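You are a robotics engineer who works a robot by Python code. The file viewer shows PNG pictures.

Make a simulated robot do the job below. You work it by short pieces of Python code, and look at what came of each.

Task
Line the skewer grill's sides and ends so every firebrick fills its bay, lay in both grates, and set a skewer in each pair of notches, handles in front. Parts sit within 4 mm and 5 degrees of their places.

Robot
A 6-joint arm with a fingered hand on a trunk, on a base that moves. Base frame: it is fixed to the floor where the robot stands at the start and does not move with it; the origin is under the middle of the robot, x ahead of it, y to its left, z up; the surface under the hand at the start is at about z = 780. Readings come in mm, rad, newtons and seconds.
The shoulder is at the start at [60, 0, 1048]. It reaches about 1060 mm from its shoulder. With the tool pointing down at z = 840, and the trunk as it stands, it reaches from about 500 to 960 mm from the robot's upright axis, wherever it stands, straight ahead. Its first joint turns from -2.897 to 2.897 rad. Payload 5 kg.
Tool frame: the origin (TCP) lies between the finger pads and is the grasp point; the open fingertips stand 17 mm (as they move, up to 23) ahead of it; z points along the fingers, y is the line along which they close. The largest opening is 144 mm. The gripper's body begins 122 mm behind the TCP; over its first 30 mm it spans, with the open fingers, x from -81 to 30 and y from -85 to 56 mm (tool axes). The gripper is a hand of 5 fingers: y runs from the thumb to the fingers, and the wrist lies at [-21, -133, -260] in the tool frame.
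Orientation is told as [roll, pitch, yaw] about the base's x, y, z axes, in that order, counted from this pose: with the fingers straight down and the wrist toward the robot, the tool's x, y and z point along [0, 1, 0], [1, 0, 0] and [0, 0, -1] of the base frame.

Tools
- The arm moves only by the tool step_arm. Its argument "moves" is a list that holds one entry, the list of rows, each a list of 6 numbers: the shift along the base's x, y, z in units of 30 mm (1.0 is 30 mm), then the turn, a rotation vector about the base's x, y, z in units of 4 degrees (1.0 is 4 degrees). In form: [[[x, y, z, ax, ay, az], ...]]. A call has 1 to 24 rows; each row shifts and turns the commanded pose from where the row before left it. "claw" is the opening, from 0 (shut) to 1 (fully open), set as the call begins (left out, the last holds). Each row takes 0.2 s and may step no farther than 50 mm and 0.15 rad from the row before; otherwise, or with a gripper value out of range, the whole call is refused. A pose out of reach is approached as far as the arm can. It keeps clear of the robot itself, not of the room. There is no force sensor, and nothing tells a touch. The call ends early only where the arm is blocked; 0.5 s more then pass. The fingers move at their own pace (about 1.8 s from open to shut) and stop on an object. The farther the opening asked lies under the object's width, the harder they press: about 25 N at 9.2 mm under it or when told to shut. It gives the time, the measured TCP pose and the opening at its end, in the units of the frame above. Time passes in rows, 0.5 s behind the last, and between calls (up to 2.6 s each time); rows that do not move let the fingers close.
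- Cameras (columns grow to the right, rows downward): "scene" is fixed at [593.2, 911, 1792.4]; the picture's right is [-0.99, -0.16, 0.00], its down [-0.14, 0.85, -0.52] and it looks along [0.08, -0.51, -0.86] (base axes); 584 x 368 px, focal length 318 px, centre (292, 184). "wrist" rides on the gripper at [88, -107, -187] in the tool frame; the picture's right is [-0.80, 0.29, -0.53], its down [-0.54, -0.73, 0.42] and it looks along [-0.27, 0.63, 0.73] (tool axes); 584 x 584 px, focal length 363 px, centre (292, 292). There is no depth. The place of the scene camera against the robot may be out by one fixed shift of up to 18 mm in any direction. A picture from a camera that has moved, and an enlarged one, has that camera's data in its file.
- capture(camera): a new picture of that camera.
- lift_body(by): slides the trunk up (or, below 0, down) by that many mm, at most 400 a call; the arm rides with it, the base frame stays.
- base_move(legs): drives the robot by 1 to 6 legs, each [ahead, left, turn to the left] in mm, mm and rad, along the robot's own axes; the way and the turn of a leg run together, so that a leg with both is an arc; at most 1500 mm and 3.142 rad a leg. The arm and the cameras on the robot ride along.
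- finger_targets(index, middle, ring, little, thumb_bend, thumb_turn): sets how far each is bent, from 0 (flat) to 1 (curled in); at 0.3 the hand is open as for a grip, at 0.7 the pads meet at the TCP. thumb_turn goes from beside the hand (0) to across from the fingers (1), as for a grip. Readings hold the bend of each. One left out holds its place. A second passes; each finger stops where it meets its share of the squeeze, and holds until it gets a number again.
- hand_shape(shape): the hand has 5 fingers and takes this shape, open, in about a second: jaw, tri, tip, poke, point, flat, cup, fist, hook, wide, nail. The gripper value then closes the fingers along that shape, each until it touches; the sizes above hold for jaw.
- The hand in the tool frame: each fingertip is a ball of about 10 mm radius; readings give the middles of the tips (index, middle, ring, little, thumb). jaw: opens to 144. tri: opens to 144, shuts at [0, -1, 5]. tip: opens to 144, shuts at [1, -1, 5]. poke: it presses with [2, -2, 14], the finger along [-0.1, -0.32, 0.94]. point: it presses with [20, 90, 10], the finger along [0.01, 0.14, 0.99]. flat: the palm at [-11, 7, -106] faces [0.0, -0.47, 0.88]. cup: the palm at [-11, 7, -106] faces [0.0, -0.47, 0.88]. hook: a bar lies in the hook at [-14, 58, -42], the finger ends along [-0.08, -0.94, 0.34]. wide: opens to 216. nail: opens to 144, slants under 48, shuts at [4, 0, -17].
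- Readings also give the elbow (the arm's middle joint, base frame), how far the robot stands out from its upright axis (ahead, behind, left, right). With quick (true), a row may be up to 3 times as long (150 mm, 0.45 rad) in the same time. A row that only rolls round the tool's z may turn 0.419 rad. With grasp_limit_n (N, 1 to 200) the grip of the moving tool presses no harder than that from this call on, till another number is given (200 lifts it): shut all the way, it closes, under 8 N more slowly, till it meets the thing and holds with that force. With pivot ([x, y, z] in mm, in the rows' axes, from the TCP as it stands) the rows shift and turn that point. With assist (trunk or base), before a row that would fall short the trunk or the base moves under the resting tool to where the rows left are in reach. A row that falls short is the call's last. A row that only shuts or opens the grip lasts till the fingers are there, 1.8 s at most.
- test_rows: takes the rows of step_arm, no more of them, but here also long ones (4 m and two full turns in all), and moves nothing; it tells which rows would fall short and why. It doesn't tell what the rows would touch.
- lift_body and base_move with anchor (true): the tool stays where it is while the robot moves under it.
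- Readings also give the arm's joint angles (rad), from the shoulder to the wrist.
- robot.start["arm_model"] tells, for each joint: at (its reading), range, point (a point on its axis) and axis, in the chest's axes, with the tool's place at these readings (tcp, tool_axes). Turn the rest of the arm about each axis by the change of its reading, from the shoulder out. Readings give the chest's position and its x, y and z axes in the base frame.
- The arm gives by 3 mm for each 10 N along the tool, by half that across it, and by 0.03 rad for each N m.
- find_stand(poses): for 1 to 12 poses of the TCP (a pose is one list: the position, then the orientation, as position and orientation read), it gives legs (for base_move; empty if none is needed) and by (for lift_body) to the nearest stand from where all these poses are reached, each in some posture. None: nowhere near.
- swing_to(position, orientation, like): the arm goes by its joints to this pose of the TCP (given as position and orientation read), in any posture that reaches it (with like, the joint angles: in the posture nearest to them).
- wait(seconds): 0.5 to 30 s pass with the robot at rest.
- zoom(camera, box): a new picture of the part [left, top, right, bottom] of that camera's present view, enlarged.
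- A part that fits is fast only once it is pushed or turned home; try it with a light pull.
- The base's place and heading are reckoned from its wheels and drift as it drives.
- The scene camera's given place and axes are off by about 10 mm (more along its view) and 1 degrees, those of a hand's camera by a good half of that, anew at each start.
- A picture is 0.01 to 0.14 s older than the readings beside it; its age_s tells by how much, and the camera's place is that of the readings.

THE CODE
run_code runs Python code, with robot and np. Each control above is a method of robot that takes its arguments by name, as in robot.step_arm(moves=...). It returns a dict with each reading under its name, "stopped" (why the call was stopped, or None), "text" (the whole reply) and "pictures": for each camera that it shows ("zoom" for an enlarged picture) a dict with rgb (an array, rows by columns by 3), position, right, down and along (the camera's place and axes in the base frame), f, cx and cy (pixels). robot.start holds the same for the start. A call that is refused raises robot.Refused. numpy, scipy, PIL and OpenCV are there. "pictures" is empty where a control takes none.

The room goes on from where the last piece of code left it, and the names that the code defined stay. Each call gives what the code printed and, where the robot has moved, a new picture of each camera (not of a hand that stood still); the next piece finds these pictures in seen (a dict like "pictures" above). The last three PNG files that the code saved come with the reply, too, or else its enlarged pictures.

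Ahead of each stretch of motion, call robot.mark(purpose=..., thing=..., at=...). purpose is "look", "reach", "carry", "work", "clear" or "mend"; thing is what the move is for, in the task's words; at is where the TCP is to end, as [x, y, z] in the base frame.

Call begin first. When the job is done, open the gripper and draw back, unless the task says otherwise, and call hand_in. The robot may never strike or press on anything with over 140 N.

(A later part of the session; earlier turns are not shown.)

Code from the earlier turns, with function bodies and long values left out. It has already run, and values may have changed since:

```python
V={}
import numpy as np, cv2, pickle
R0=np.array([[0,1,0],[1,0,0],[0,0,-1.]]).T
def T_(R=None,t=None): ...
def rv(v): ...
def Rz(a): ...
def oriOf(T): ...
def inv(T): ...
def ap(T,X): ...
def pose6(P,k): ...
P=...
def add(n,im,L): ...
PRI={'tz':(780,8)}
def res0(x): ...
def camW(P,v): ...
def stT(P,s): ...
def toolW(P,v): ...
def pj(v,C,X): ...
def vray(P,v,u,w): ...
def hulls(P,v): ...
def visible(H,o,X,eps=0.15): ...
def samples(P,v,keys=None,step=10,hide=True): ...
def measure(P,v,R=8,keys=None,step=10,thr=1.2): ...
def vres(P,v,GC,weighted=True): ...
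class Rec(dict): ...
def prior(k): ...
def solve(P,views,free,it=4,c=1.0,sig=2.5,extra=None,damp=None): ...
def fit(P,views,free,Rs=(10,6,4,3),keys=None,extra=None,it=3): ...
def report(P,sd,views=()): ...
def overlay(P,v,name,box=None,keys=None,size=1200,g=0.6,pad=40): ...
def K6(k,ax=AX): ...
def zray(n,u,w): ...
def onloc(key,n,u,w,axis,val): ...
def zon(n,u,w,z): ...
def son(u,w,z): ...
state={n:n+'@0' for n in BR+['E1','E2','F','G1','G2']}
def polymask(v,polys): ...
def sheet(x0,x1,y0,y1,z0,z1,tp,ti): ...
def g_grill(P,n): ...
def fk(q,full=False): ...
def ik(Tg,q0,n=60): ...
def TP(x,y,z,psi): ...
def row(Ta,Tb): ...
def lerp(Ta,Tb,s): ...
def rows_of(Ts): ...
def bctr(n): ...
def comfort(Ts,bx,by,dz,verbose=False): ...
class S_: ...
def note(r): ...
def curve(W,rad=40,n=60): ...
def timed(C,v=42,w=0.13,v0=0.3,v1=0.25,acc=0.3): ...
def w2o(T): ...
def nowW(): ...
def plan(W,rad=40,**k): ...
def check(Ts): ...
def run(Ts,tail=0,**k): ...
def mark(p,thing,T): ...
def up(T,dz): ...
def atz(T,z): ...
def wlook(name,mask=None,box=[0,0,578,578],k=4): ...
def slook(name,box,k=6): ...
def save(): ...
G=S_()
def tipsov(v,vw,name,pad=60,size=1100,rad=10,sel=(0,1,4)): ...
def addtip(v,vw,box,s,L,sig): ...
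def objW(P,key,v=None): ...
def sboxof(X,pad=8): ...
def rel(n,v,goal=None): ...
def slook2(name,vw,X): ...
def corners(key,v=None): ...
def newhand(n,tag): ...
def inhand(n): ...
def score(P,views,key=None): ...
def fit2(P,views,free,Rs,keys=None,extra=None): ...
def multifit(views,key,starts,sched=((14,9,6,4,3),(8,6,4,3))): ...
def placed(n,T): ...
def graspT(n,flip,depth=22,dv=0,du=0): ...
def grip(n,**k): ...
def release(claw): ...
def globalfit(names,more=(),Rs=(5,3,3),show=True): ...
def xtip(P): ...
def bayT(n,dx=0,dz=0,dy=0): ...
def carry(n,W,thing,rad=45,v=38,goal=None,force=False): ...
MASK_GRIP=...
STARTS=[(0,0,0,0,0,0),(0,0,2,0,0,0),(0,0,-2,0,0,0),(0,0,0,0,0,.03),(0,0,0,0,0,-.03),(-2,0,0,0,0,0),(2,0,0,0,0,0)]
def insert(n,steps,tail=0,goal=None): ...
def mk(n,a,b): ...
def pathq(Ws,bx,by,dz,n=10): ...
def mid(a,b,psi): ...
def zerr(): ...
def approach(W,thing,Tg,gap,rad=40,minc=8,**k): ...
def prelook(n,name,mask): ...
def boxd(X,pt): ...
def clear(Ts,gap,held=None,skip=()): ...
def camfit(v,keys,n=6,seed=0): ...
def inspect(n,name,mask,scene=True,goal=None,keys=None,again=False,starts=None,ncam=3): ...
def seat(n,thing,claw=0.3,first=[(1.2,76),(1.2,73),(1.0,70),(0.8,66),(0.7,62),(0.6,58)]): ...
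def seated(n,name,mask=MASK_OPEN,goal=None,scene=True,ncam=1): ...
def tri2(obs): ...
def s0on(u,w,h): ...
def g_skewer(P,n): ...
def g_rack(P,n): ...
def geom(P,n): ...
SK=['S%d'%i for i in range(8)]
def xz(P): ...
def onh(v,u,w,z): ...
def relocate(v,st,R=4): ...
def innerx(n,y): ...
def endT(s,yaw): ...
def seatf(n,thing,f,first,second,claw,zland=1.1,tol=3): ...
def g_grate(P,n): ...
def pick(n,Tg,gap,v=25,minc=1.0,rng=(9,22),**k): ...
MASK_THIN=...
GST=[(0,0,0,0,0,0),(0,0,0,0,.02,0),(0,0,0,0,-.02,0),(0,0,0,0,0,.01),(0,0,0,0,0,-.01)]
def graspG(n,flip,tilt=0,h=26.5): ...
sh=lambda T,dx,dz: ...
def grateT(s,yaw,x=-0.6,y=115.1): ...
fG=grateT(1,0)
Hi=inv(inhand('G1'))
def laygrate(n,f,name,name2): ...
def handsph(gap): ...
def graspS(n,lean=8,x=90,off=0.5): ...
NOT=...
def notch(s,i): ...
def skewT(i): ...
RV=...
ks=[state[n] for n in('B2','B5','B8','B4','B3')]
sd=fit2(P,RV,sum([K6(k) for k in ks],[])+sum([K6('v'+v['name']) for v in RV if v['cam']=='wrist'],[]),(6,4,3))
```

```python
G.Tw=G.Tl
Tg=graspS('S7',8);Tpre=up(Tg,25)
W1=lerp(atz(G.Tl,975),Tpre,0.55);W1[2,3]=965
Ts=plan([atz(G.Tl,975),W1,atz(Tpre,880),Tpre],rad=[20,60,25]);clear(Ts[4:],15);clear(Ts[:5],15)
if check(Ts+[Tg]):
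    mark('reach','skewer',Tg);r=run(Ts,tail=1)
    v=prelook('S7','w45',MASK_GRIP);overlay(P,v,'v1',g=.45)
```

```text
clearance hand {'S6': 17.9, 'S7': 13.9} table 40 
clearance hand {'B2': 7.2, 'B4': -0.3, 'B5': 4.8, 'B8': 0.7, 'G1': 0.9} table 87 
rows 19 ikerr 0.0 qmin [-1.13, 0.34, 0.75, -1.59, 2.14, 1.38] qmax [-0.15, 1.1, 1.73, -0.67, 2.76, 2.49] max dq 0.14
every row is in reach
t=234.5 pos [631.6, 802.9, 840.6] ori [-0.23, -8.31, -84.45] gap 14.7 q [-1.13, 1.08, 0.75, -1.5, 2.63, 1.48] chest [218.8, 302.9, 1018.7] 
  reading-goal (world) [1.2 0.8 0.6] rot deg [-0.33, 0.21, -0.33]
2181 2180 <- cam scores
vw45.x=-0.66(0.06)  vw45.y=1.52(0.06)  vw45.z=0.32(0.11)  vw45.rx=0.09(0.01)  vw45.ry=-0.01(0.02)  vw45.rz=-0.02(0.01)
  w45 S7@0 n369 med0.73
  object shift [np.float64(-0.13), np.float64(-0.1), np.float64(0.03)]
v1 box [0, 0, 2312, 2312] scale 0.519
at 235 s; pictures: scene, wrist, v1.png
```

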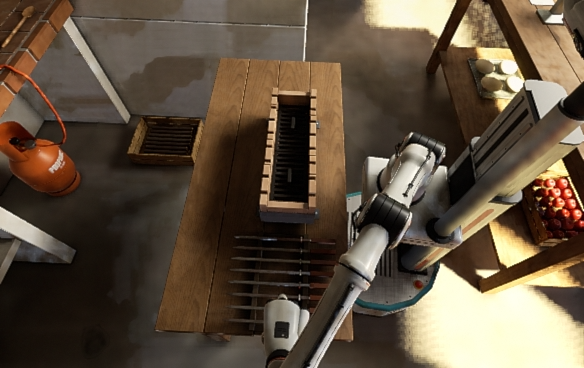

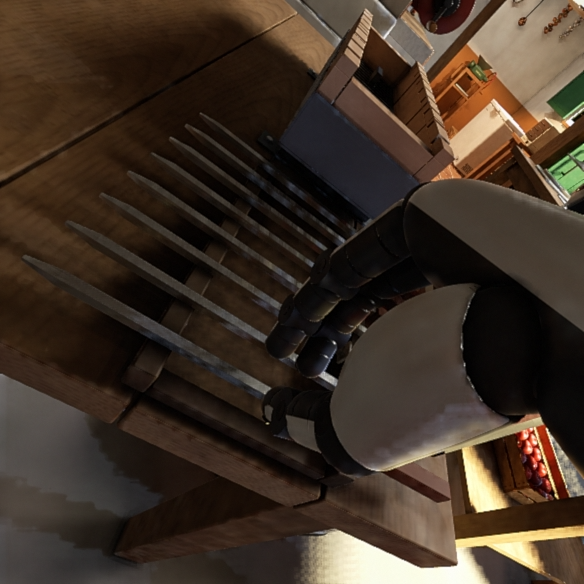

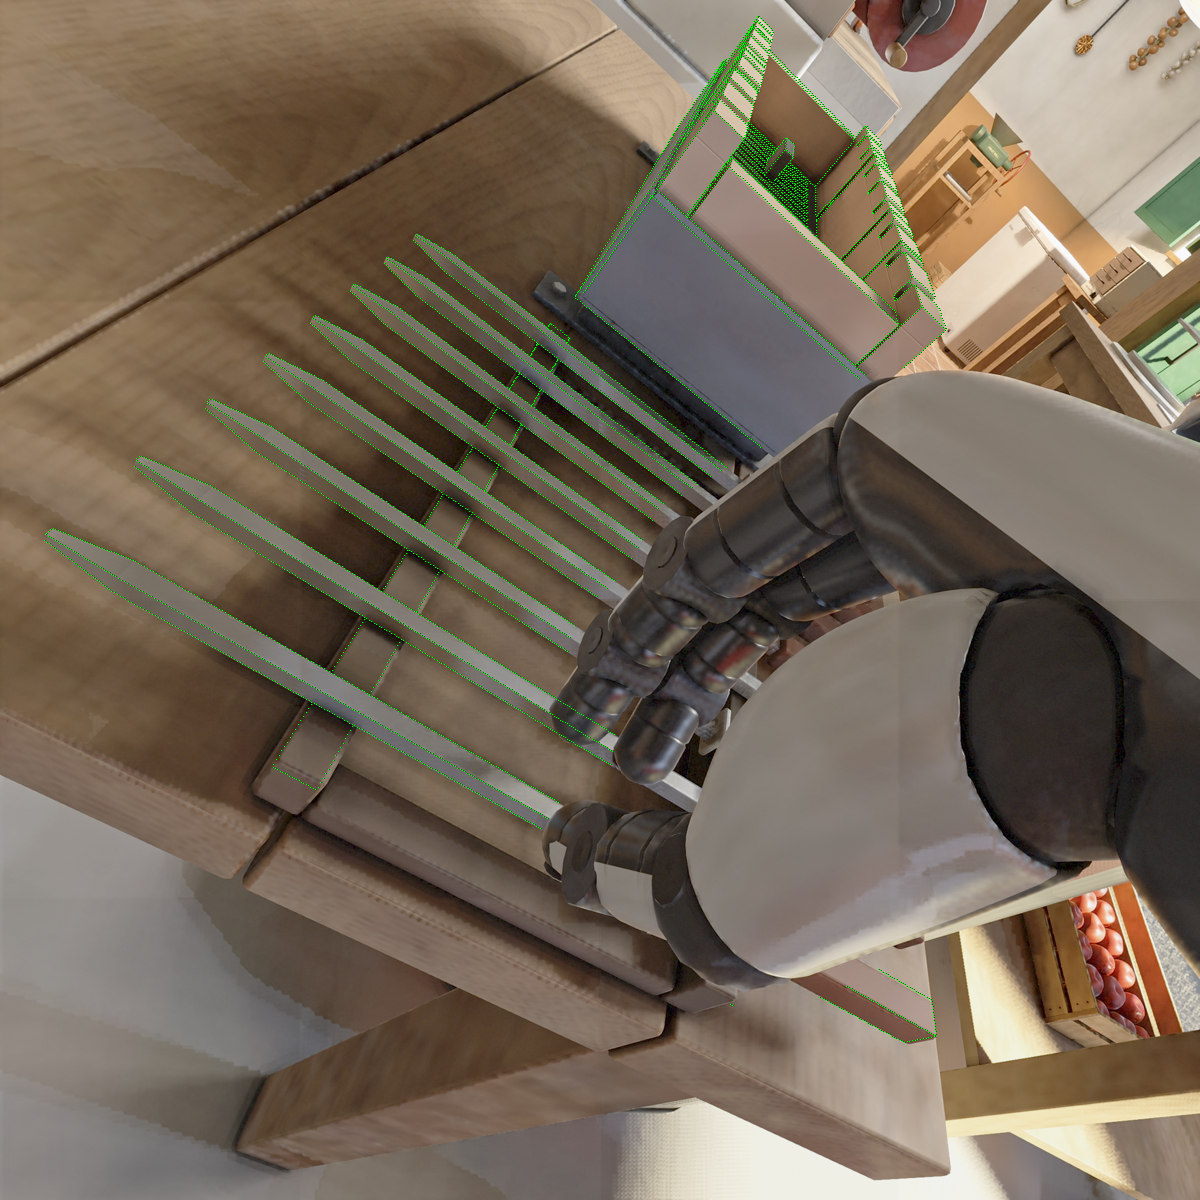

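```python
overlay(P,V['w45'],'o45',size=1100)
n='S7';Tg=graspS(n,8)
print('Tg',Tg[:3,3].round(1),'now',G.Tw[:3,3].round(1))
W=plan([Tg],v=12);print(len(W));clear(W,14.7)
for i in range(8):
    S=objW(P,state['S%d'%i]);print(i,S[:3,3].round(1),np.degrees(np.arctan2(S[1,0],S[0,0])).round(2), '->', skewT(i)()[:3,3].round(1), np.degrees(np.arctan2(skewT(i)()[1,0],skewT(i)()[0,0])).round(2))
print(state)
print(P['tz'],objW(P,'F@0').round(2))
print(STARTS)
```

```text
o45 box [0, 0, 2312, 2312] scale 0.476
Tg [628.9 800.8 814.8] now [630.6 801.1 840.4]
6
clearance hand {'S6': 1.5, 'S7': 3.7, 'R': 4.9} table 15 
0 [565.2 540.6 809.8] 6.04 -> [610.3  19.1 919.5] 5.94
1 [561.5 576.5 809.8] 5.96 -> [604.7  78.9 919.5] 5.69
2 [557.7 612.3 809.8] 5.95 -> [597.4 138.7 919.5] 5.63
3 [554.2 648.1 809.8] 5.96 -> [591.7 198.4 919.5] 5.63
4 [550.4 683.8 809.8] 5.96 -> [586.  258.1 919.6] 5.86
5 [546.8 719.6 809.8] 5.94 -> [579.1 316.8 919.6] 6.17
6 [543.  755.3 809.8] 5.93 -> [572.5 376.1 919.4] 6.5
7 [539.1 790.9 809.8] 5.99 -> [566.3 435.8 919.4] 6.49
{'B1': 'B1@g', 'B2': 'B2@g', 'B3': 'B3@g', 'B4': 'B4@g', 'B5': 'B5@g', 'B6': 'B6@g', 'B7': 'B7@g', 'B8': 'B8@g', 'E1': 'E1@g', 'E2': 'E2@g', 'F': 'F@0', 'G1': 'G1@g', 'G2': 'G2@g', 'S0': 'S0@0', 'S1': 'S1@0', 'S2': 'S2@0', 'S3': 'S3@0', 'S4': 'S4@0', 'S5': 'S5@0', 'S6': 'S6@0', 'S7': 'S7@0', 'R': 'R@0'}
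782.4247009353682 [[  1.   -0.1   0.  677.8]
 [  0.1   1.    0.  236.9]
 [  0.    0.    1.  782.4]
 [  0.    0.    0.    1. ]]
[(0, 0, 0, 0, 0, 0), (0, 0, 2, 0, 0, 0), (0, 0, -2, 0, 0, 0), (0, 0, 0, 0, 0, 0.03), (0, 0, 0, 0, 0, -0.03), (-2, 0, 0, 0, 0, 0), (2, 0, 0, 0, 0, 0)]
at 235 s; pictures: o45.png
```

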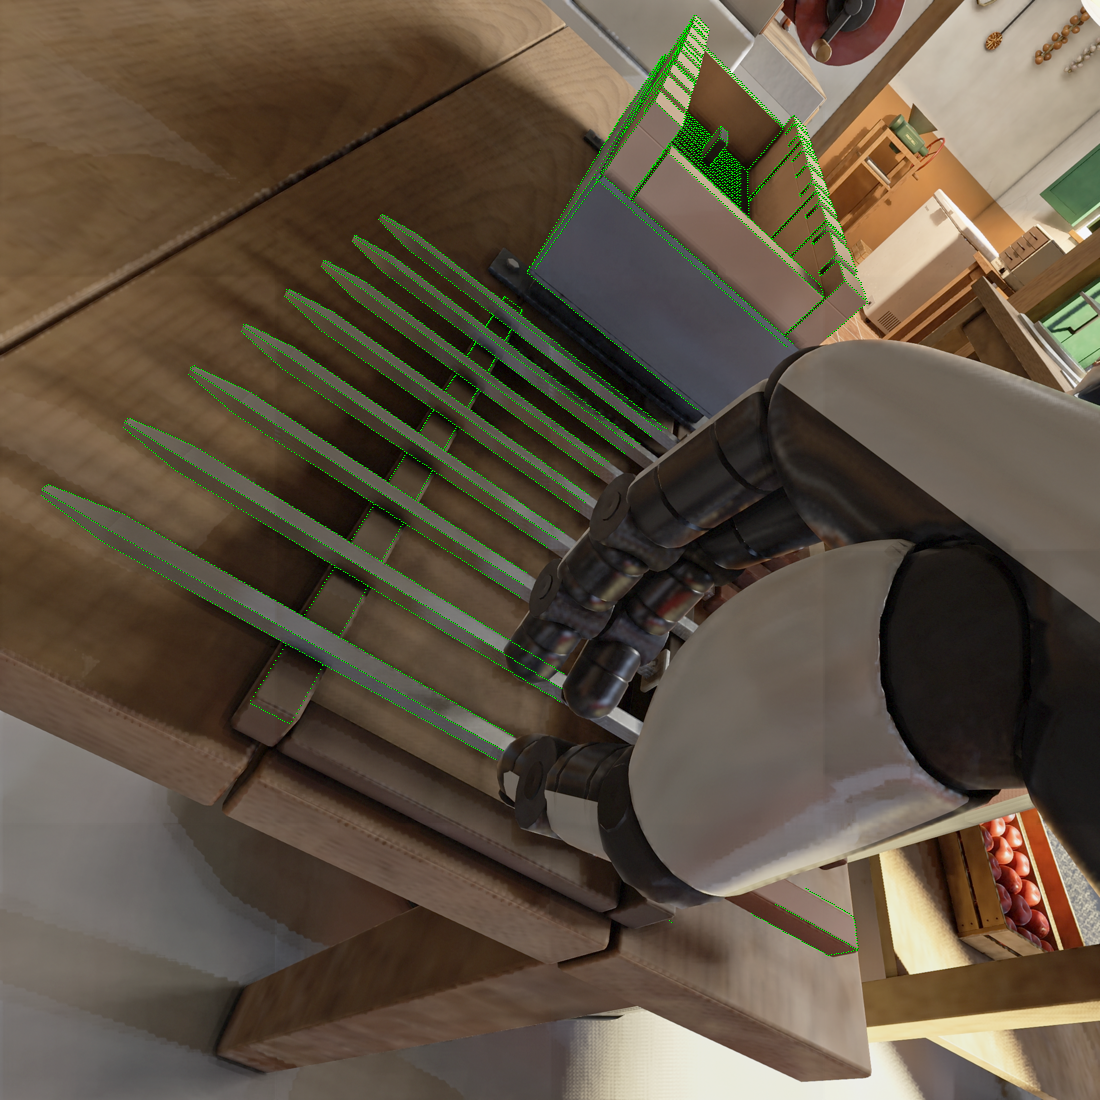

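```python
n='S7';Tg=graspS(n,8)
r=pick(n,Tg,14.7,v=14,minc=0.5,rng=(-5,9))
```

```text
clearance hand {'S6': 1.5, 'S7': 3.7, 'R': 4.9} table 15 
t=236.0 pos [630.4, 802.5, 813.6] ori [0.0, -8.02, -83.88] gap 14.6 q [-1.13, 1.09, 0.8, -1.38, 2.5, 1.61] chest [218.7, 302.9, 1018.8] 
  reading-goal (world) [ 0.1  0.4 -1.4] rot deg [-0.02, 0.01, 0.25]
[[13.4, 18.3, 6.5], [-12.0, 17.8, 5.2], [-34.9, -10.3, -79.0], [-50.9, -12.2, -87.3], [0.1, -19.5, 3.9]]
t=237.3 pos [629.6, 803.0, 813.8] ori [0.0, -7.91, -83.88] gap 3.2 q [-1.13, 1.09, 0.8, -1.38, 2.49, 1.61] chest [218.8, 303.0, 1018.7] 
[[12.7, 9.5, 4.8], [-11.9, 11.6, 4.9], [-35.0, -10.0, -85.6], [-51.3, -10.9, -95.0], [0.0, -11.7, 4.3]] [0.7, 0.7, 0.98, 1.0, 0.69, 1.0]
at 237 s; pictures: scene, wrist
```

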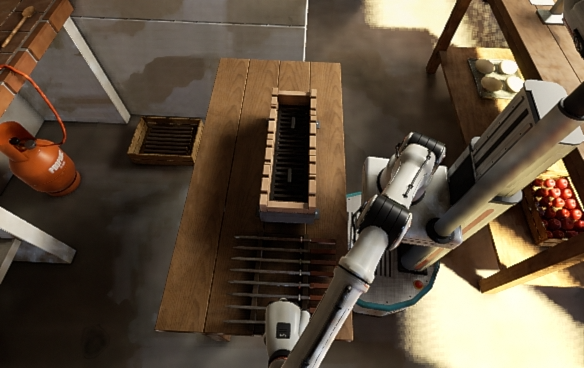

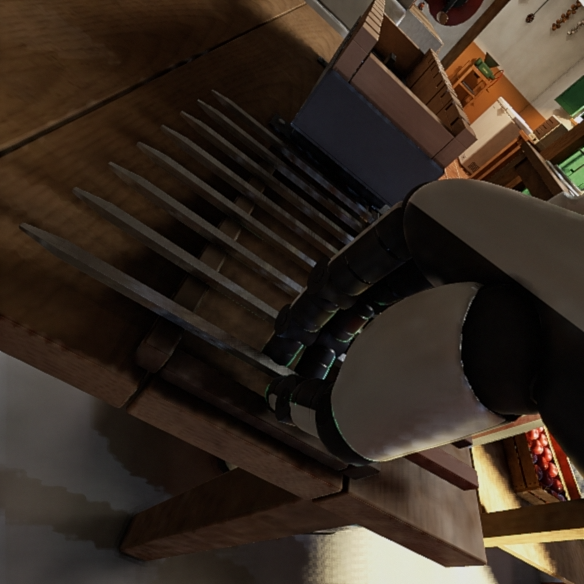

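```python
Tw_keep=G.Tw.copy()
d,w=inspect('S7','w46',MASK_THIN,goal=objW(P,'S7@0'),ncam=0)
overlay(P,V['w46'],'o46',size=1200,box=[0,300,1700,2000])
print(G.Tw[:3,3]-Tw_keep[:3,3]); print(inhand('S7').round(3))
```

```text
1723 1742 <- cam scores
306 245 307 306 80 46 307 88 <- scores
vw46.x=0.01(0.07)  vw46.y=0.98(0.11)  vw46.z=-1.09(0.14)  vw46.rx=-0.00(0.02)  vw46.ry=-0.07(0.02)  vw46.rz=0.03(0.01)  S7@h46.x=2.37(0.15)  S7@h46.y=-90.34(0.37)  S7@h46.z=-4.85(0.24)  S7@h46.rx=7.49(0.45)  S7@h46.ry=-0.59(0.13)  S7@h46.rz=91.44(0.08)
  w46 B1@g n9 med0.65; B2@g n64 med0.70; B3@g n93 med0.44; B4@g n58 med0.37; B5@g n130 med1.28; B6@g n51 med0.26; B7@g n67 med0.59; B8@g n119 med0.45; E1@g n59 med1.14; E2@g n133 med0.43; F@0 n431 med1.05; G1@g n4 med1.36; G2@g n125 med0.60; S0@0 n232 med0.33; S1@0 n231 med0.41; S2@0 n225 med0.41; S3@0 n224 med0.37; S4@0 n233 med0.31; S5@0 n246 med0.37; S6@0 n271 med2.65; S7@h46 n388 med0.26; R@0 n96 med0.46
  s46 S6@0 n14 med0.88; S7@h46 n113 med0.63; R@0 n28 med0.46
S7 off its place (grill axes): mm [-0.39, -2.13, 0.01] deg [-0.36, -0.49, 1.46]
o46 box [0, 300, 1700, 2000] scale 0.706
[-0.4  0.3 -0.4]
[[  1.   -0.   -0.  -90.3]
 [ -0.   -1.    0.1   2.4]
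 [ -0.   -0.1  -1.    4.9]
 [  0.    0.    0.    1. ]]
at 237 s; pictures: o46.png
```

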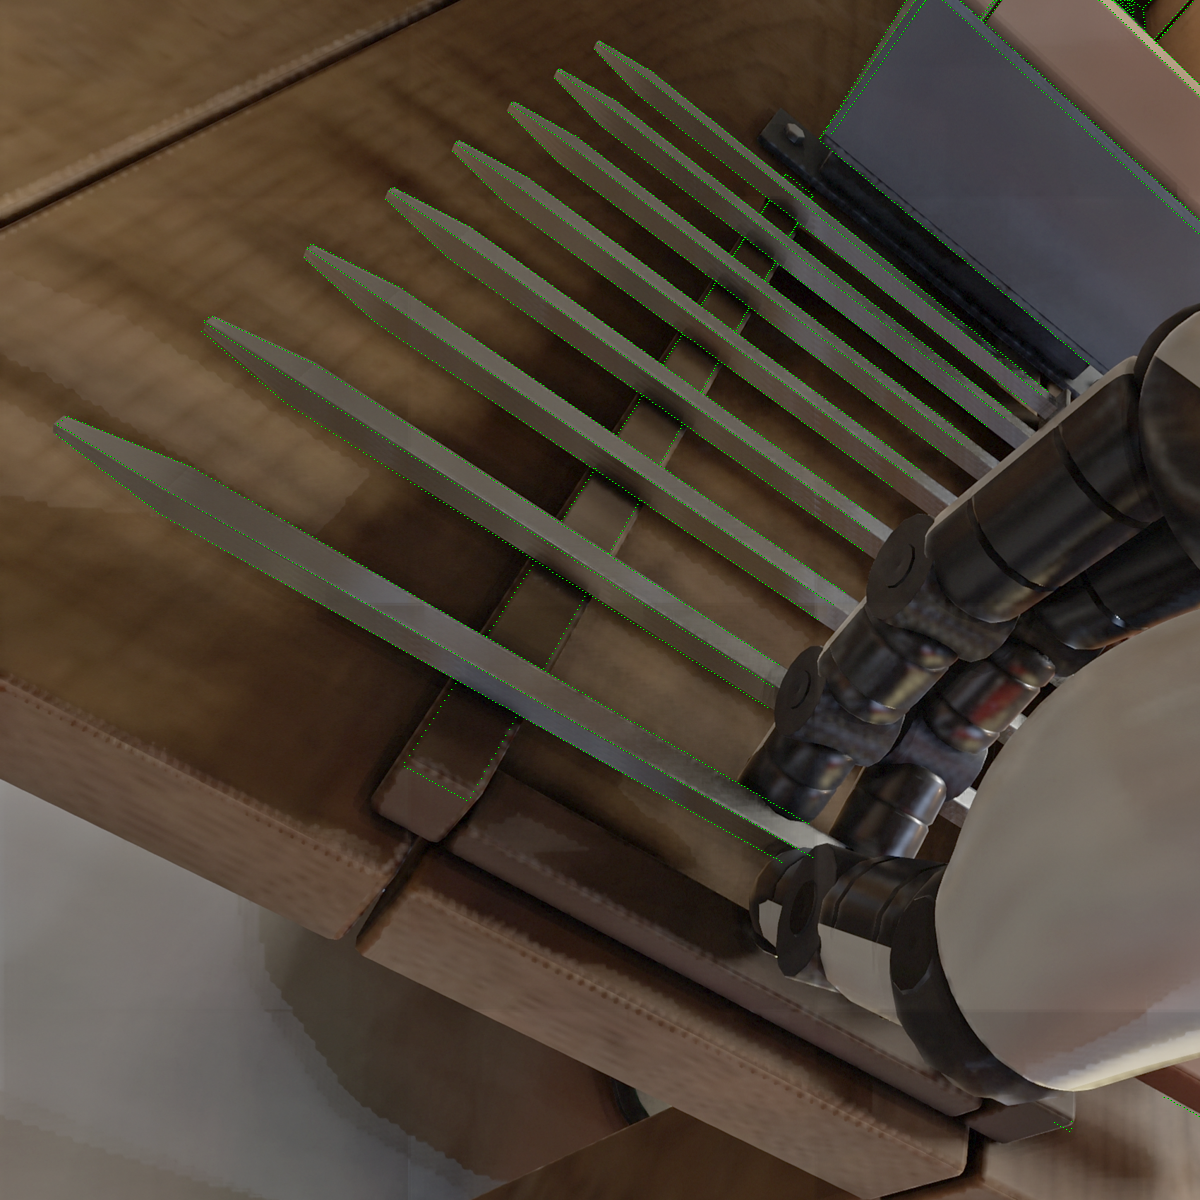

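```python
def skW(n,i,hov=22,lift=35,zc=168):
    f=skewT(i);Hi=inv(inhand(n));Th=f(0,hov)@Hi;T0=G.Tw
    dz=(Th[2,3]-(f(0,hov)[2,3]))  # tool above skewer axis
    zt=P['tz']+zc+dz
    a=up(T0,lift)
    D=Th[:3,3]-T0[:3,3];L=np.linalg.norm(D[:2])
    # point where the load must be at height: 60 mm before the grill's end wall
    Fi=inv(objW(P,'F@0'));y0=ap(Fi,T0[:3,3])[1];y1=ap(Fi,Th[:3,3])[1]
    s=np.clip((y0-320)/(y0-y1),0,1)
    b=atz(lerp(T0,Th,s),zt)
    c=atz(Th,zt)
    return f,[a,b,Th]
n='S7';f,W=skW(n,7)
print([w[:3,3].round(0) for w in W])
ok=carry(n,W,'skewer',rad=[25,50],v=38,goal=f())
if ok:
    d,w=inspect(n,'w47',MASK_THIN,goal=f(),ncam=1)
    overlay(P,V['w47'],'o47',size=1200)
```

```text
[array([628., 801., 849.]), array([648., 555., 954.]), array([656., 447., 945.])]
clearance hand {'E2': 12.1, 'S6': 20.6} table 45 load {'B5': 8.3, 'B8': 6.4, 'E2': 18.9, 'S6': 20.5}
rows 14 ikerr 0.0 qmin [-1.13, 0.15, 0.79, -1.44, 1.91, 1.55] qmax [-0.73, 1.09, 1.96, -1.2, 2.56, 1.77] max dq 0.16
every row is in reach
t=240.8 pos [656.0, 447.9, 945.3] ori [-0.74, -7.56, -84.45] gap 2.7 q [-0.74, 0.14, 1.96, -1.21, 1.91, 1.76] chest [219.1, 302.5, 1018.1] 
  reading-goal (world) [-0.8  0.  -0.1] rot deg [-0.09, 0.34, 0.54]
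[[12.7, 9.5, 4.8], [-10.4, 11.3, 4.3], [-34.9, -6.9, -93.2], [-51.9, -8.5, -99.2], [0.0, -11.7, 4.3]]
1467 1527 1531 <- cam scores
329 321 324 330 86 79 128 324 <- scores
vw47.x=-1.52(0.04)  vw47.y=0.16(0.02)  vw47.z=0.83(0.06)  vw47.rx=0.01(0.01)  vw47.ry=-0.09(0.03)  vw47.rz=-0.02(0.01)  S7@h47.x=2.94(0.14)  S7@h47.y=-89.62(0.43)  S7@h47.z=-7.52(0.28)  S7@h47.rx=6.42(0.52)  S7@h47.ry=-2.74(0.23)  S7@h47.rz=92.16(0.14)
  w47 B1@g n70 med0.49; B2@g n177 med0.48; B3@g n42 med1.34; B5@g n276 med0.98; B6@g n100 med0.76; B7@g n188 med0.68; B8@g n68 med0.39; E1@g n78 med1.01; E2@g n198 med1.08; F@0 n1222 med0.60; G1@g n538 med0.74; G2@g n630 med0.56; S0@0 n105 med0.29; S7@h47 n392 med0.28; R@0 n26 med0.97
  s47 B4@g n5 med0.79; B5@g n49 med0.63; B8@g n35 med1.30; E2@g n26 med1.07; F@0 n83 med1.08; G1@g n48 med1.17; S0@0 n136 med0.22; S7@h47 n123 med0.30; R@0 n19 med0.66
S7 off its place (grill axes): mm [0.46, -1.21, 20.23] deg [-0.96, -1.81, 1.25]
o47 box [0, 0, 2312, 2312] scale 0.519
at 241 s; pictures: scene, wrist, o47.png
```

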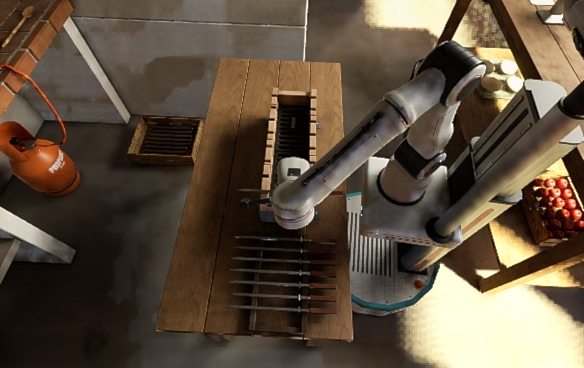

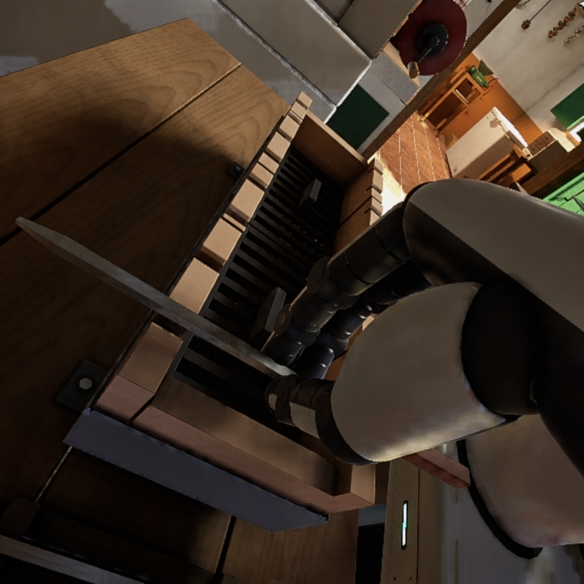

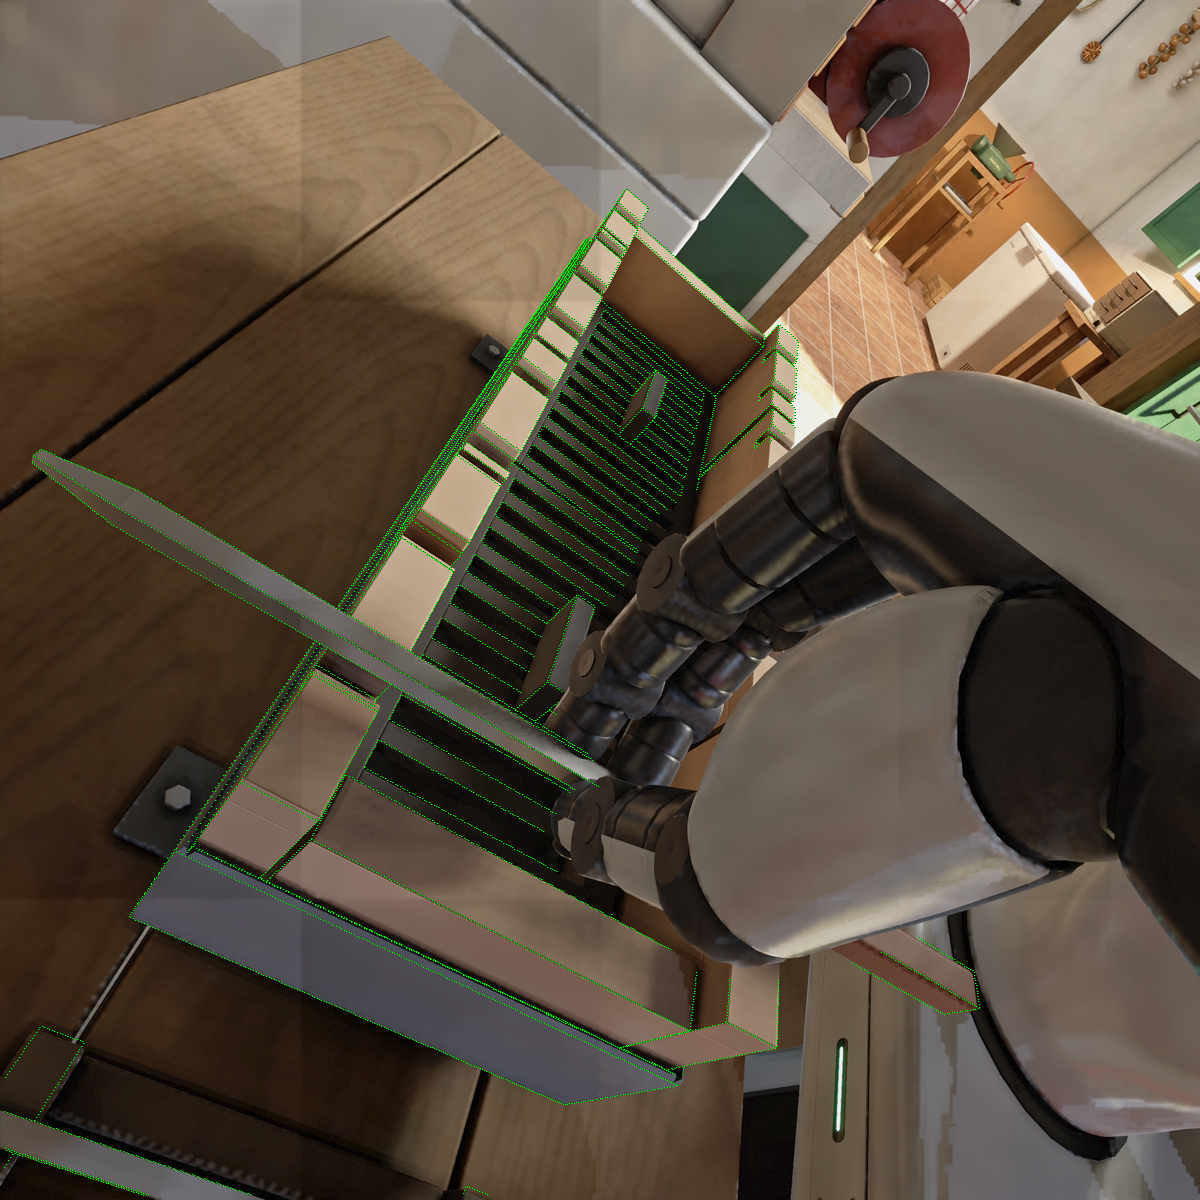

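```python
Hi=inv(inhand(n))
for dz in (4,3,2,1,0):
    for gap in (6,10,14):
        T=f(0,dz)@Hi; print(dz,gap,end=' '); clear([T,T],gap,skip=(n,))
E=objW(P,state['E2']);print((inv(objW(P,'F@0'))@E).round(2),P['eH'],{k:round(P[k],1) for k in P if k[0]=='e'})
print((inv(objW(P,'F@0'))@f())[:3,3])
print(np.degrees(oriOf(f()@Hi)) if True else '')
print(np.ptp(ap(inv(objW(P,'F@0')),corners(state['E2'])),axis=0), ap(inv(objW(P,'F@0')),corners(state['E2'])).min(0), ap(inv(objW(P,'F@0')),corners(state['E2'])).max(0))
```

```text
4 6 clearance hand {'E2': -1.5} table 128 
4 10 clearance hand {'E2': -3.3} table 127 
4 14 clearance hand {'E2': -4.9} table 127 
3 6 clearance hand {'E2': -2.0} table 127 
3 10 clearance hand {'E2': -3.9} table 126 
3 14 clearance hand {'E2': -5.6} table 126 
2 6 clearance hand {'E2': -2.4} table 126 
2 10 clearance hand {'E2': -4.3} table 125 
2 14 clearance hand {'E2': -6.2} table 125 
1 6 clearance hand {'E2': -2.7} table 125 
1 10 clearance hand {'E2': -4.7} table 124 
1 14 clearance hand {'E2': -6.6} table 124 
0 6 clearance hand {'E2': -2.9} table 124 
0 10 clearance hand {'E2': -4.9} table 123 
0 14 clearance hand {'E2': -6.9} table 123 
[[  0.   -1.    0.   -0.4]
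 [  1.    0.    0.  241.9]
 [  0.    0.    1.   34.1]
 [  0.    0.    0.    1. ]] 99.60420305426709 {'eL': 125.9, 'el': 94.9, 'eH': 99.6, 'eh': 40.9, 'eT': 19.8, 'ew': 21.5}
[-90.2 209.4 137. ]
[ -2.5  -6.5 -85.5]
[126.   20.5  99.6] [-63.4 231.6  34.1] [ 62.6 252.1 133.7]
at 241 s; pictures: none, as the robot has not moved
```

```python
def fr(f,roll): return lambda dy=0,dz=0: f(dy,dz)@T_(rv([np.radians(roll),0,0]))
for roll in (-6,6):
    T=fr(f,roll)(-0.6,4)@Hi; print(roll,np.degrees(oriOf(T)).round(1),end=' ');clear([T,T],9,skip=(n,))
```

```text
-6 [ -2.3 -12.5 -85.6] clearance hand {'E2': -2.8} table 126 
6 [ -2.7  -0.5 -85.5] clearance hand {'E2': -1.5} table 128
at 241 s; pictures: none, as the robot has not moved
```

```python
f6=fr(f,6)
Ts=[G.Tw,fr(f,2)(0,18.5)@Hi,fr(f,4)(0,14.5)@Hi,f6(-0.3,9)@Hi,f6(-0.6,4.5)@Hi]
clear(Ts,3,held=n)
r=run(Ts,tail=0);print(r['fingertips'],zerr())
d,w=inspect(n,'w48',MASK_THIN,goal=f(),ncam=0)
overlay(P,V['w48'],'o48',size=1200,box=[0,700,2000,2200])
```

```text
clearance hand {'E2': 1.2} table 129 load {'B5': 0.2, 'B8': 0.2, 'E2': 14.4}
t=242.0 pos [656.3, 446.0, 926.1] ori [-2.81, -0.86, -85.89] gap 2.6 q [-0.66, 0.13, 1.99, -1.07, 1.78, 1.76] chest [219.1, 302.4, 1018.1] 
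  reading-goal (world) [-0.1 -0.4 -1.2] rot deg [-0.35, 0.07, -0.26]
[[12.3, 9.7, 6.1], [-10.4, 11.3, 4.3], [-35.8, -5.8, -93.0], [-52.9, -8.1, -101.0], [0.0, -11.7, 4.3]] -1.1916161955742837
1907 1920 <- cam scores
296 297 296 295 91 101 252 295 <- scores
vw48.x=0.05(0.03)  vw48.y=1.01(0.02)  vw48.z=-0.25(0.04)  vw48.rx=-0.04(0.01)  vw48.ry=0.05(0.02)  vw48.rz=-0.06(0.01)  S7@h48.x=3.18(0.14)  S7@h48.y=-89.52(0.45)  S7@h48.z=-8.00(0.23)  S7@h48.rx=6.56(0.49)  S7@h48.ry=-2.74(0.26)  S7@h48.rz=92.06(0.16)
  w48 B1@g n72 med0.72; B2@g n178 med0.49; B3@g n67 med1.11; B5@g n305 med1.43; B6@g n112 med0.80; B7@g n189 med0.71; B8@g n67 med0.76; E1@g n81 med0.88; E2@g n151 med1.27; F@0 n1277 med0.52; G1@g n539 med0.69; G2@g n691 med0.64; S0@0 n256 med0.42; S7@h48 n359 med0.33; R@0 n49 med1.01
  s48 B5@g n45 med0.64; B8@g n47 med0.43; E2@g n40 med1.32; F@0 n118 med0.56; G1@g n48 med1.46; S0@0 n181 med0.34; S7@h48 n143 med0.73; R@0 n27 med1.64
S7 off its place (grill axes): mm [-0.29, -0.71, 3.24] deg [5.88, 0.13, -0.36]
o48 box [0, 700, 2000, 2200] scale 0.600
at 242 s; pictures: scene, wrist, o48.png
```

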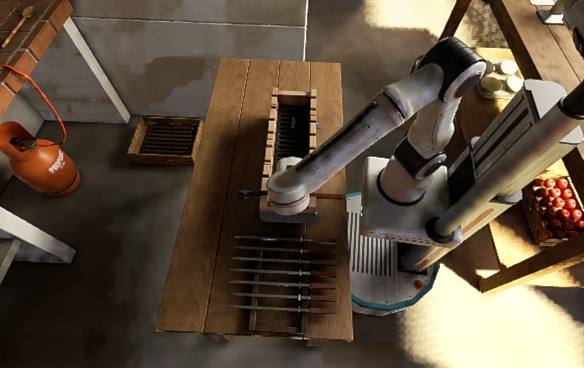

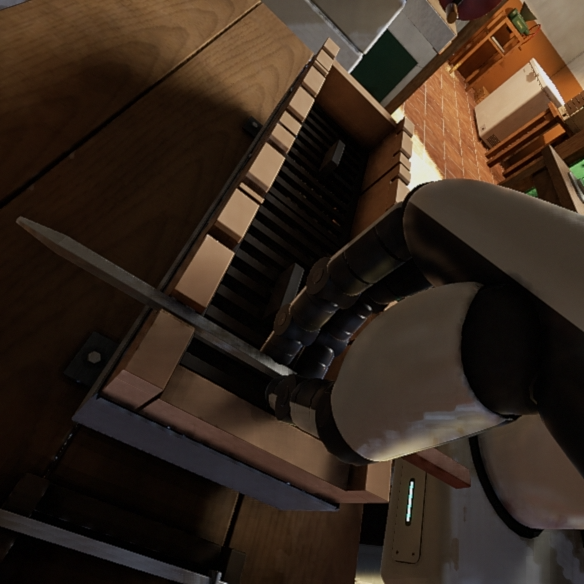

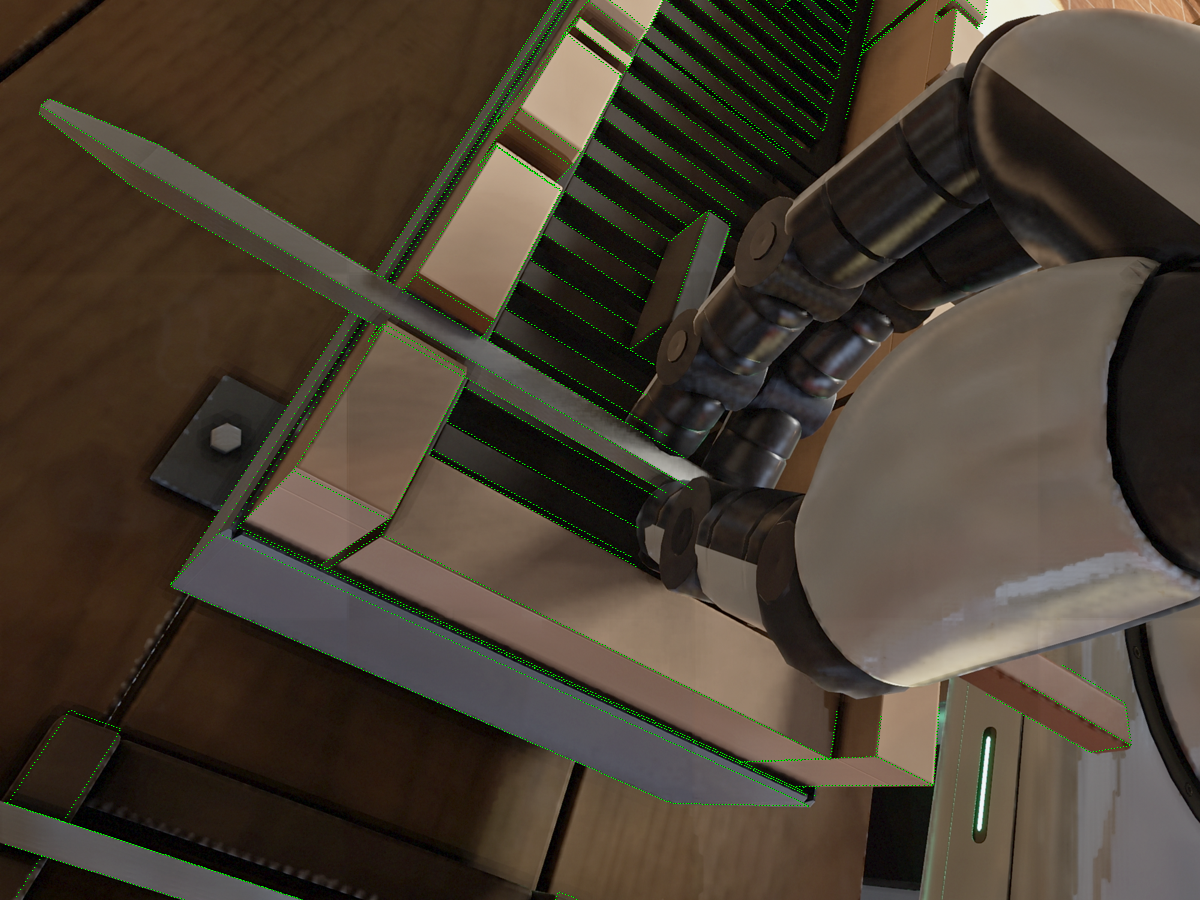

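```python
mark('clear','skewer',up(G.Tw,40))
r=release(0.07);print(r['fingertips'])
placed(n,f())
d,w=seated(n,'w49',MASK_GRIP,goal=f(),ncam=0)
overlay(P,V['w49'],'o49',size=1200,box=[0,700,2000,2200])
```

```text
t=243.8 pos [656.8, 446.8, 925.9] ori [-2.81, -0.86, -85.89] gap 9.6 q [-0.66, 0.13, 1.99, -1.07, 1.79, 1.75] chest [219.0, 302.3, 1018.2] 
[[13.2, 13.5, 5.6], [-11.3, 14.5, 5.3], [-35.8, -5.8, -93.0], [-52.9, -8.1, -101.0], [0.2, -15.2, 3.3]]
1731 1801 <- cam scores
101 96 <- scores
vw49.x=-0.82(0.03)  vw49.y=0.47(0.02)  vw49.z=-0.07(0.05)  vw49.rx=-0.04(0.01)  vw49.ry=-0.08(0.02)  vw49.rz=0.01(0.01)  S7@g.x=-92.19(0.77)  S7@g.y=209.05(0.20)  S7@g.z=137.77(0.33)  S7@g.rx=-3.49(0.68)  S7@g.ry=-1.23(0.53)  S7@g.rz=1.04(0.28)
  w49 B1@g n72 med0.69; B2@g n178 med0.46; B3@g n67 med1.13; B5@g n286 med1.55; B6@g n112 med0.85; B7@g n190 med0.73; B8@g n48 med0.45; E1@g n84 med1.00; E2@g n66 med2.58; F@0 n1266 med0.50; G1@g n532 med0.73; G2@g n683 med0.64; S0@0 n265 med0.42; S7@g n220 med1.35; R@0 n55 med1.49
  s49 B5@g n42 med0.97; B8@g n45 med0.41; E2@g n37 med1.34; F@0 n119 med0.65; G1@g n41 med1.29; S0@0 n188 med0.30; S7@g n128 med1.10; R@0 n29 med1.47
S7 off its place (grill axes): mm [-1.99, -0.37, 0.77] deg [-3.47, -1.28, 0.5]
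o49 box [0, 700, 2000, 2200] scale 0.600
at 244 s; pictures: scene, wrist, o49.png
```

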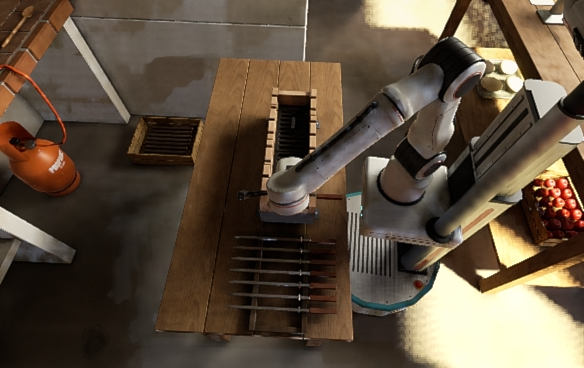

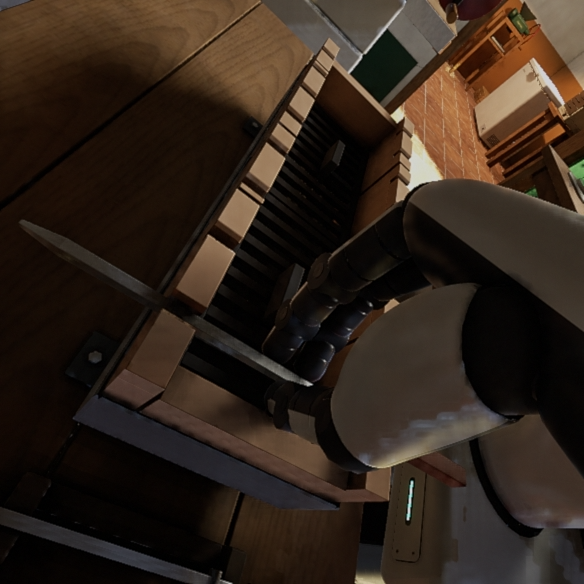

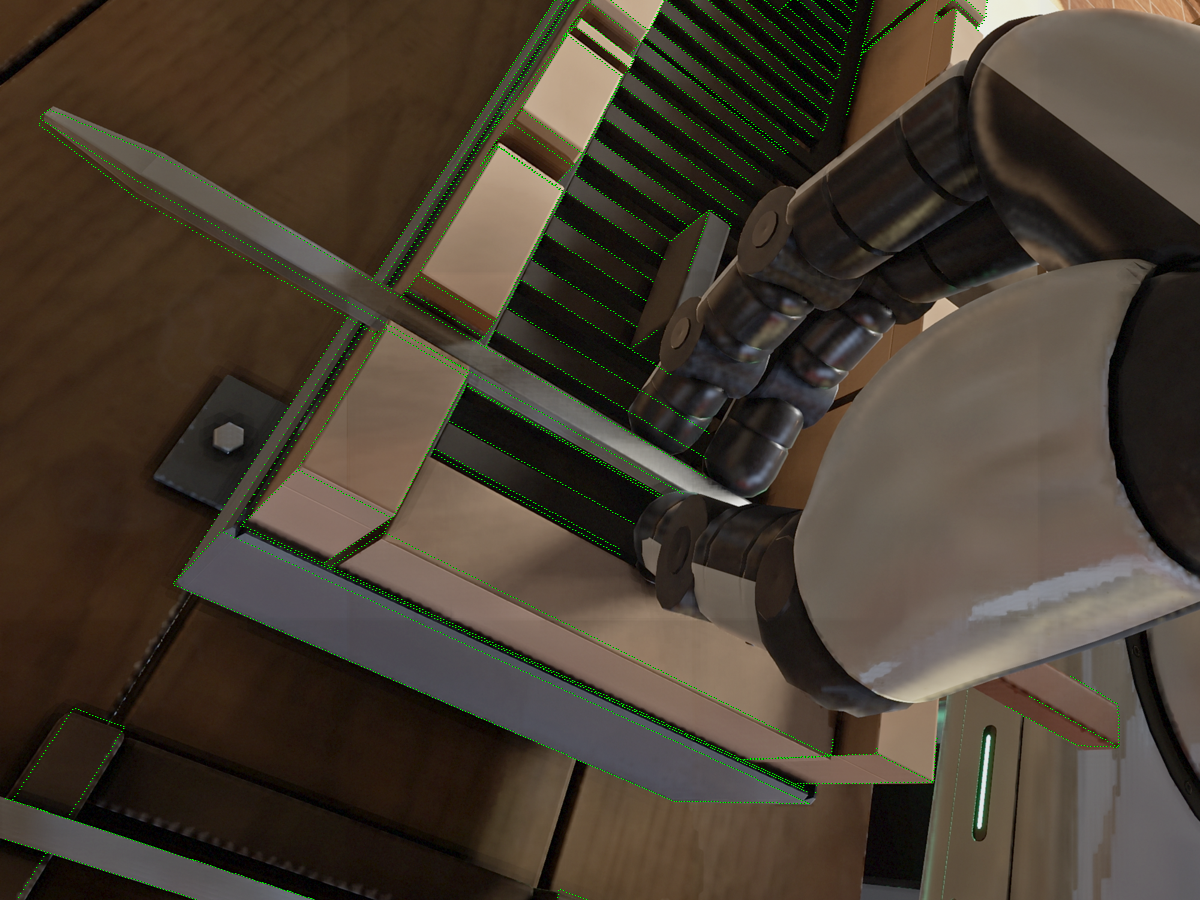

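```python
SST=[(0,0,0,0,0,0),(0,-1.2,0,0,0,0),(0,1.2,0,0,0,0),(0,0,1.5,0,0,0),(0,0,-1.5,0,0,0),(0,0,0,0,0,-0.012),(0,0,0,0,0,0.012)]
def reseat(n,name,goal,scene=True):
    placed(n,goal);k=state[n];v=V[name];vv=[v]+([V['s'+name[1:]]] if scene else [])
    multifit(vv,k,SST,sched=((6,4,3),(10,6,4,3)));sd=fit2(P,vv,K6(k),(3,3),[k]);report(P,sd,vv);return rel(n,v,goal)
reseat(n,'w49',f())
overlay(P,V['w49'],'o49',size=1200,box=[0,700,2000,2200])
```

```text
93 98 270 85 112 100 309 86 <- scores
S7@g.x=-90.51(0.43)  S7@g.y=208.86(0.16)  S7@g.z=137.52(0.26)  S7@g.rx=0.88(0.48)  S7@g.ry=-0.04(0.27)  S7@g.rz=0.15(0.15)
  w49 S7@g n362 med0.24
  s49 S7@g n131 med0.71
S7 off its place (grill axes): mm [-0.31, -0.57, 0.52] deg [0.88, -0.03, -0.38]
o49 box [0, 700, 2000, 2200] scale 0.600
at 244 s; pictures: o49.png
```

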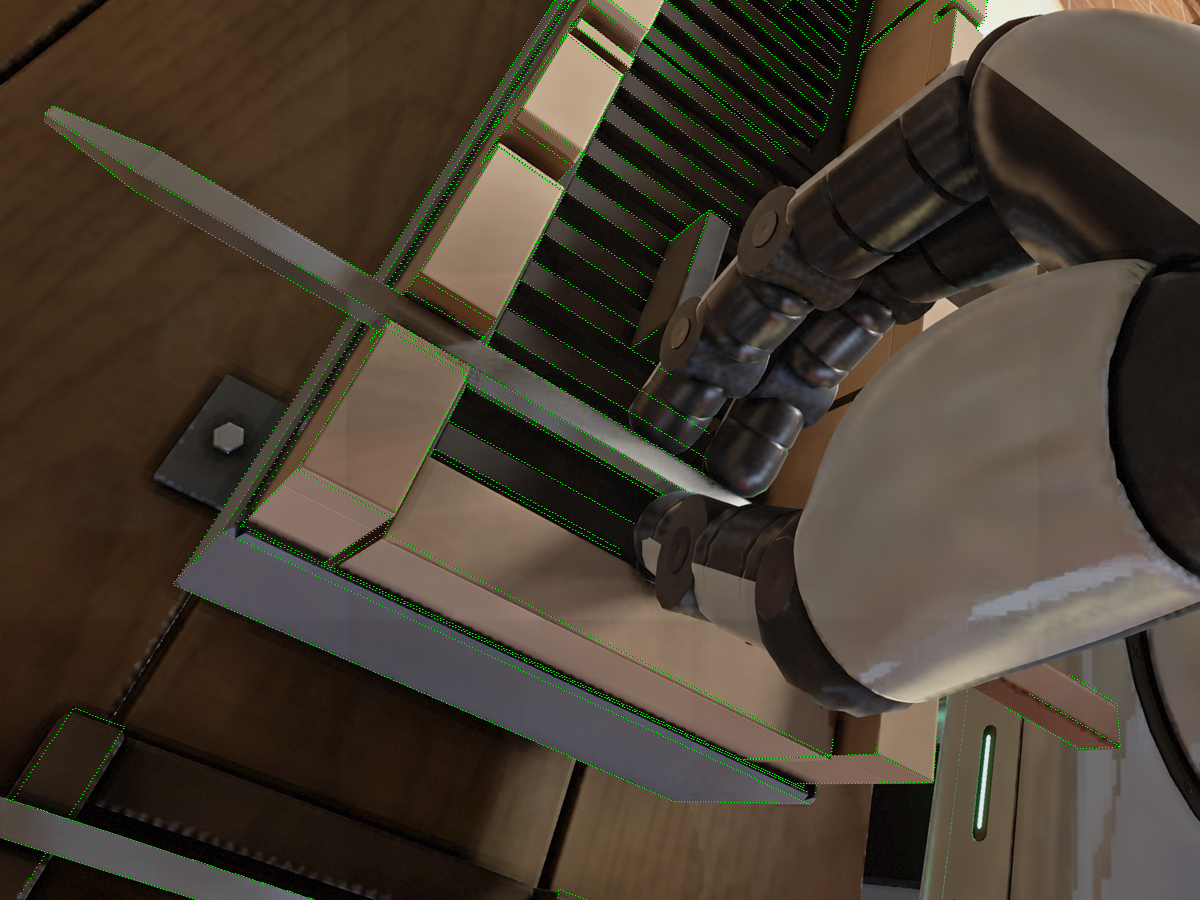

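```python
def toskewer(n,lean=8,rise=22,zc=178,claw=0.105):
    Tg=graspS(n,lean,off=0.9);Tp=up(Tg,25);T0=G.Tw
    a=up(T0,rise);zt=P['tz']+zc
    Fi=inv(objW(P,'F@0'));y0=ap(Fi,T0[:3,3])[1];y1=ap(Fi,Tp[:3,3])[1]
    s=np.clip((315-y0)/(y1-y0),0,1)
    b=atz(T0,zt);c=atz(lerp(T0,Tp,s),zt)
    return Tg,Tp,[b,c,up(Tp,25),Tp]
Tg,Tp,W=toskewer('S6')
Ts=plan(W,rad=[25,50,20],v=42)
print([t[:3,3].round(0).tolist() for t in Ts])
clear(Ts[2:],14);check(Ts)
```

```text
[[655.0, 445.0, 926.0], [655.0, 445.0, 938.0], [655.0, 457.0, 958.0], [652.0, 494.0, 960.0], [649.0, 534.0, 958.0], [646.0, 574.0, 949.0], [644.0, 611.0, 933.0], [641.0, 649.0, 917.0], [638.0, 686.0, 900.0], [636.0, 723.0, 884.0], [634.0, 754.0, 869.0], [633.0, 765.0, 850.0], [633.0, 766.0, 840.0]]
clearance hand {'S5': 18.3, 'S6': 13.9, 'S7': 19.0} table 40 
rows 12 ikerr 0.0 qmin [-1.11, 0.11, 1.0, -1.33, 1.79, 1.66] qmax [-0.66, 0.94, 1.99, -1.07, 2.41, 1.77] max dq 0.15
every row is in reach
at 244 s; pictures: scene, wrist
```

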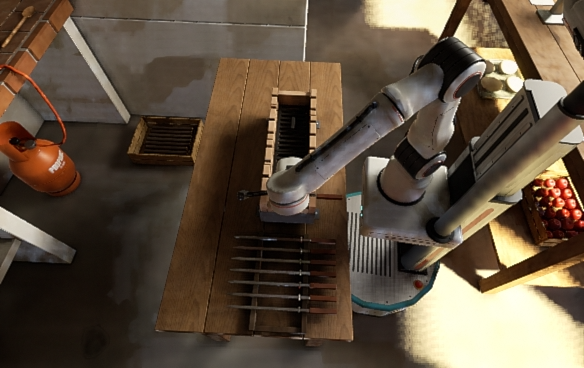

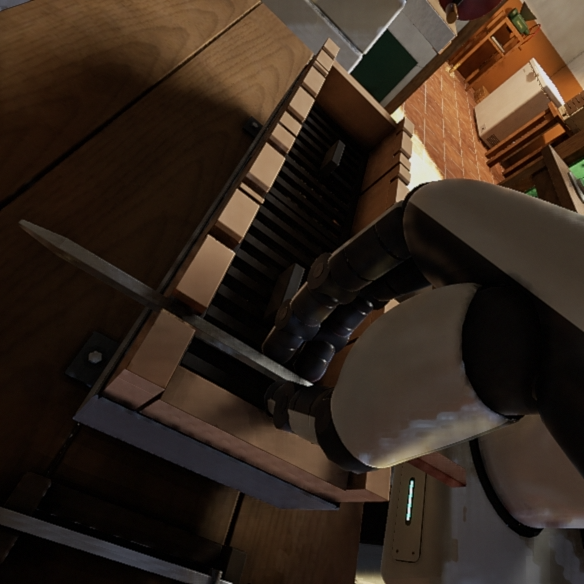

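```python
r=run([G.Tw,up(G.Tw,8),up(G.Tw,24)])
n='S6'
Tg,Tp,W=toskewer(n)
W[0]=T_(None,[0,12,0])@W[0]
ok=approach(W,'skewer',Tg,14,rad=[25,50,20],claw=0.105)
if ok:
    v=prelook(n,'w50',MASK_GRIP);overlay(P,v,'o50',size=1200,box=[0,0,1900,1900])
```

```text
t=244.7 pos [657.0, 447.2, 948.6] ori [-2.81, -0.69, -85.71] gap 9.7 q [-0.66, 0.1, 1.96, -1.1, 1.86, 1.7] chest [219.0, 302.4, 1018.1] 
  reading-goal (world) [ 0.9  1.1 -1.8] rot deg [0.09, 0.02, 0.17]
clearance hand {'S5': 18.3, 'S6': 13.9} table 40 
rows 12 ikerr 0.0 qmin [-1.11, 0.1, 1.0, -1.33, 1.86, 1.66] qmax [-0.66, 0.94, 1.96, -1.1, 2.41, 1.76] max dq 0.14
every row is in reach
t=247.9 pos [634.6, 768.1, 838.9] ori [-0.11, -8.08, -83.88] gap 14.7 q [-1.11, 0.94, 1.01, -1.3, 2.37, 1.7] chest [218.8, 303.6, 1018.6] 
  reading-goal (world) [ 0.5  1.3 -1. ] rot deg [-0.09, 0.12, 0.29]
1716 1806 <- cam scores
vw50.x=-1.29(0.05)  vw50.y=-0.73(0.06)  vw50.z=0.42(0.10)  vw50.rx=0.06(0.01)  vw50.ry=-0.03(0.02)  vw50.rz=-0.04(0.01)
  w50 S6@0 n361 med3.24
  object shift [np.float64(-0.26), np.float64(-0.73), np.float64(0.05)]
o50 box [0, 0, 1900, 1900] scale 0.632
at 248 s; pictures: scene, wrist, o50.png
```

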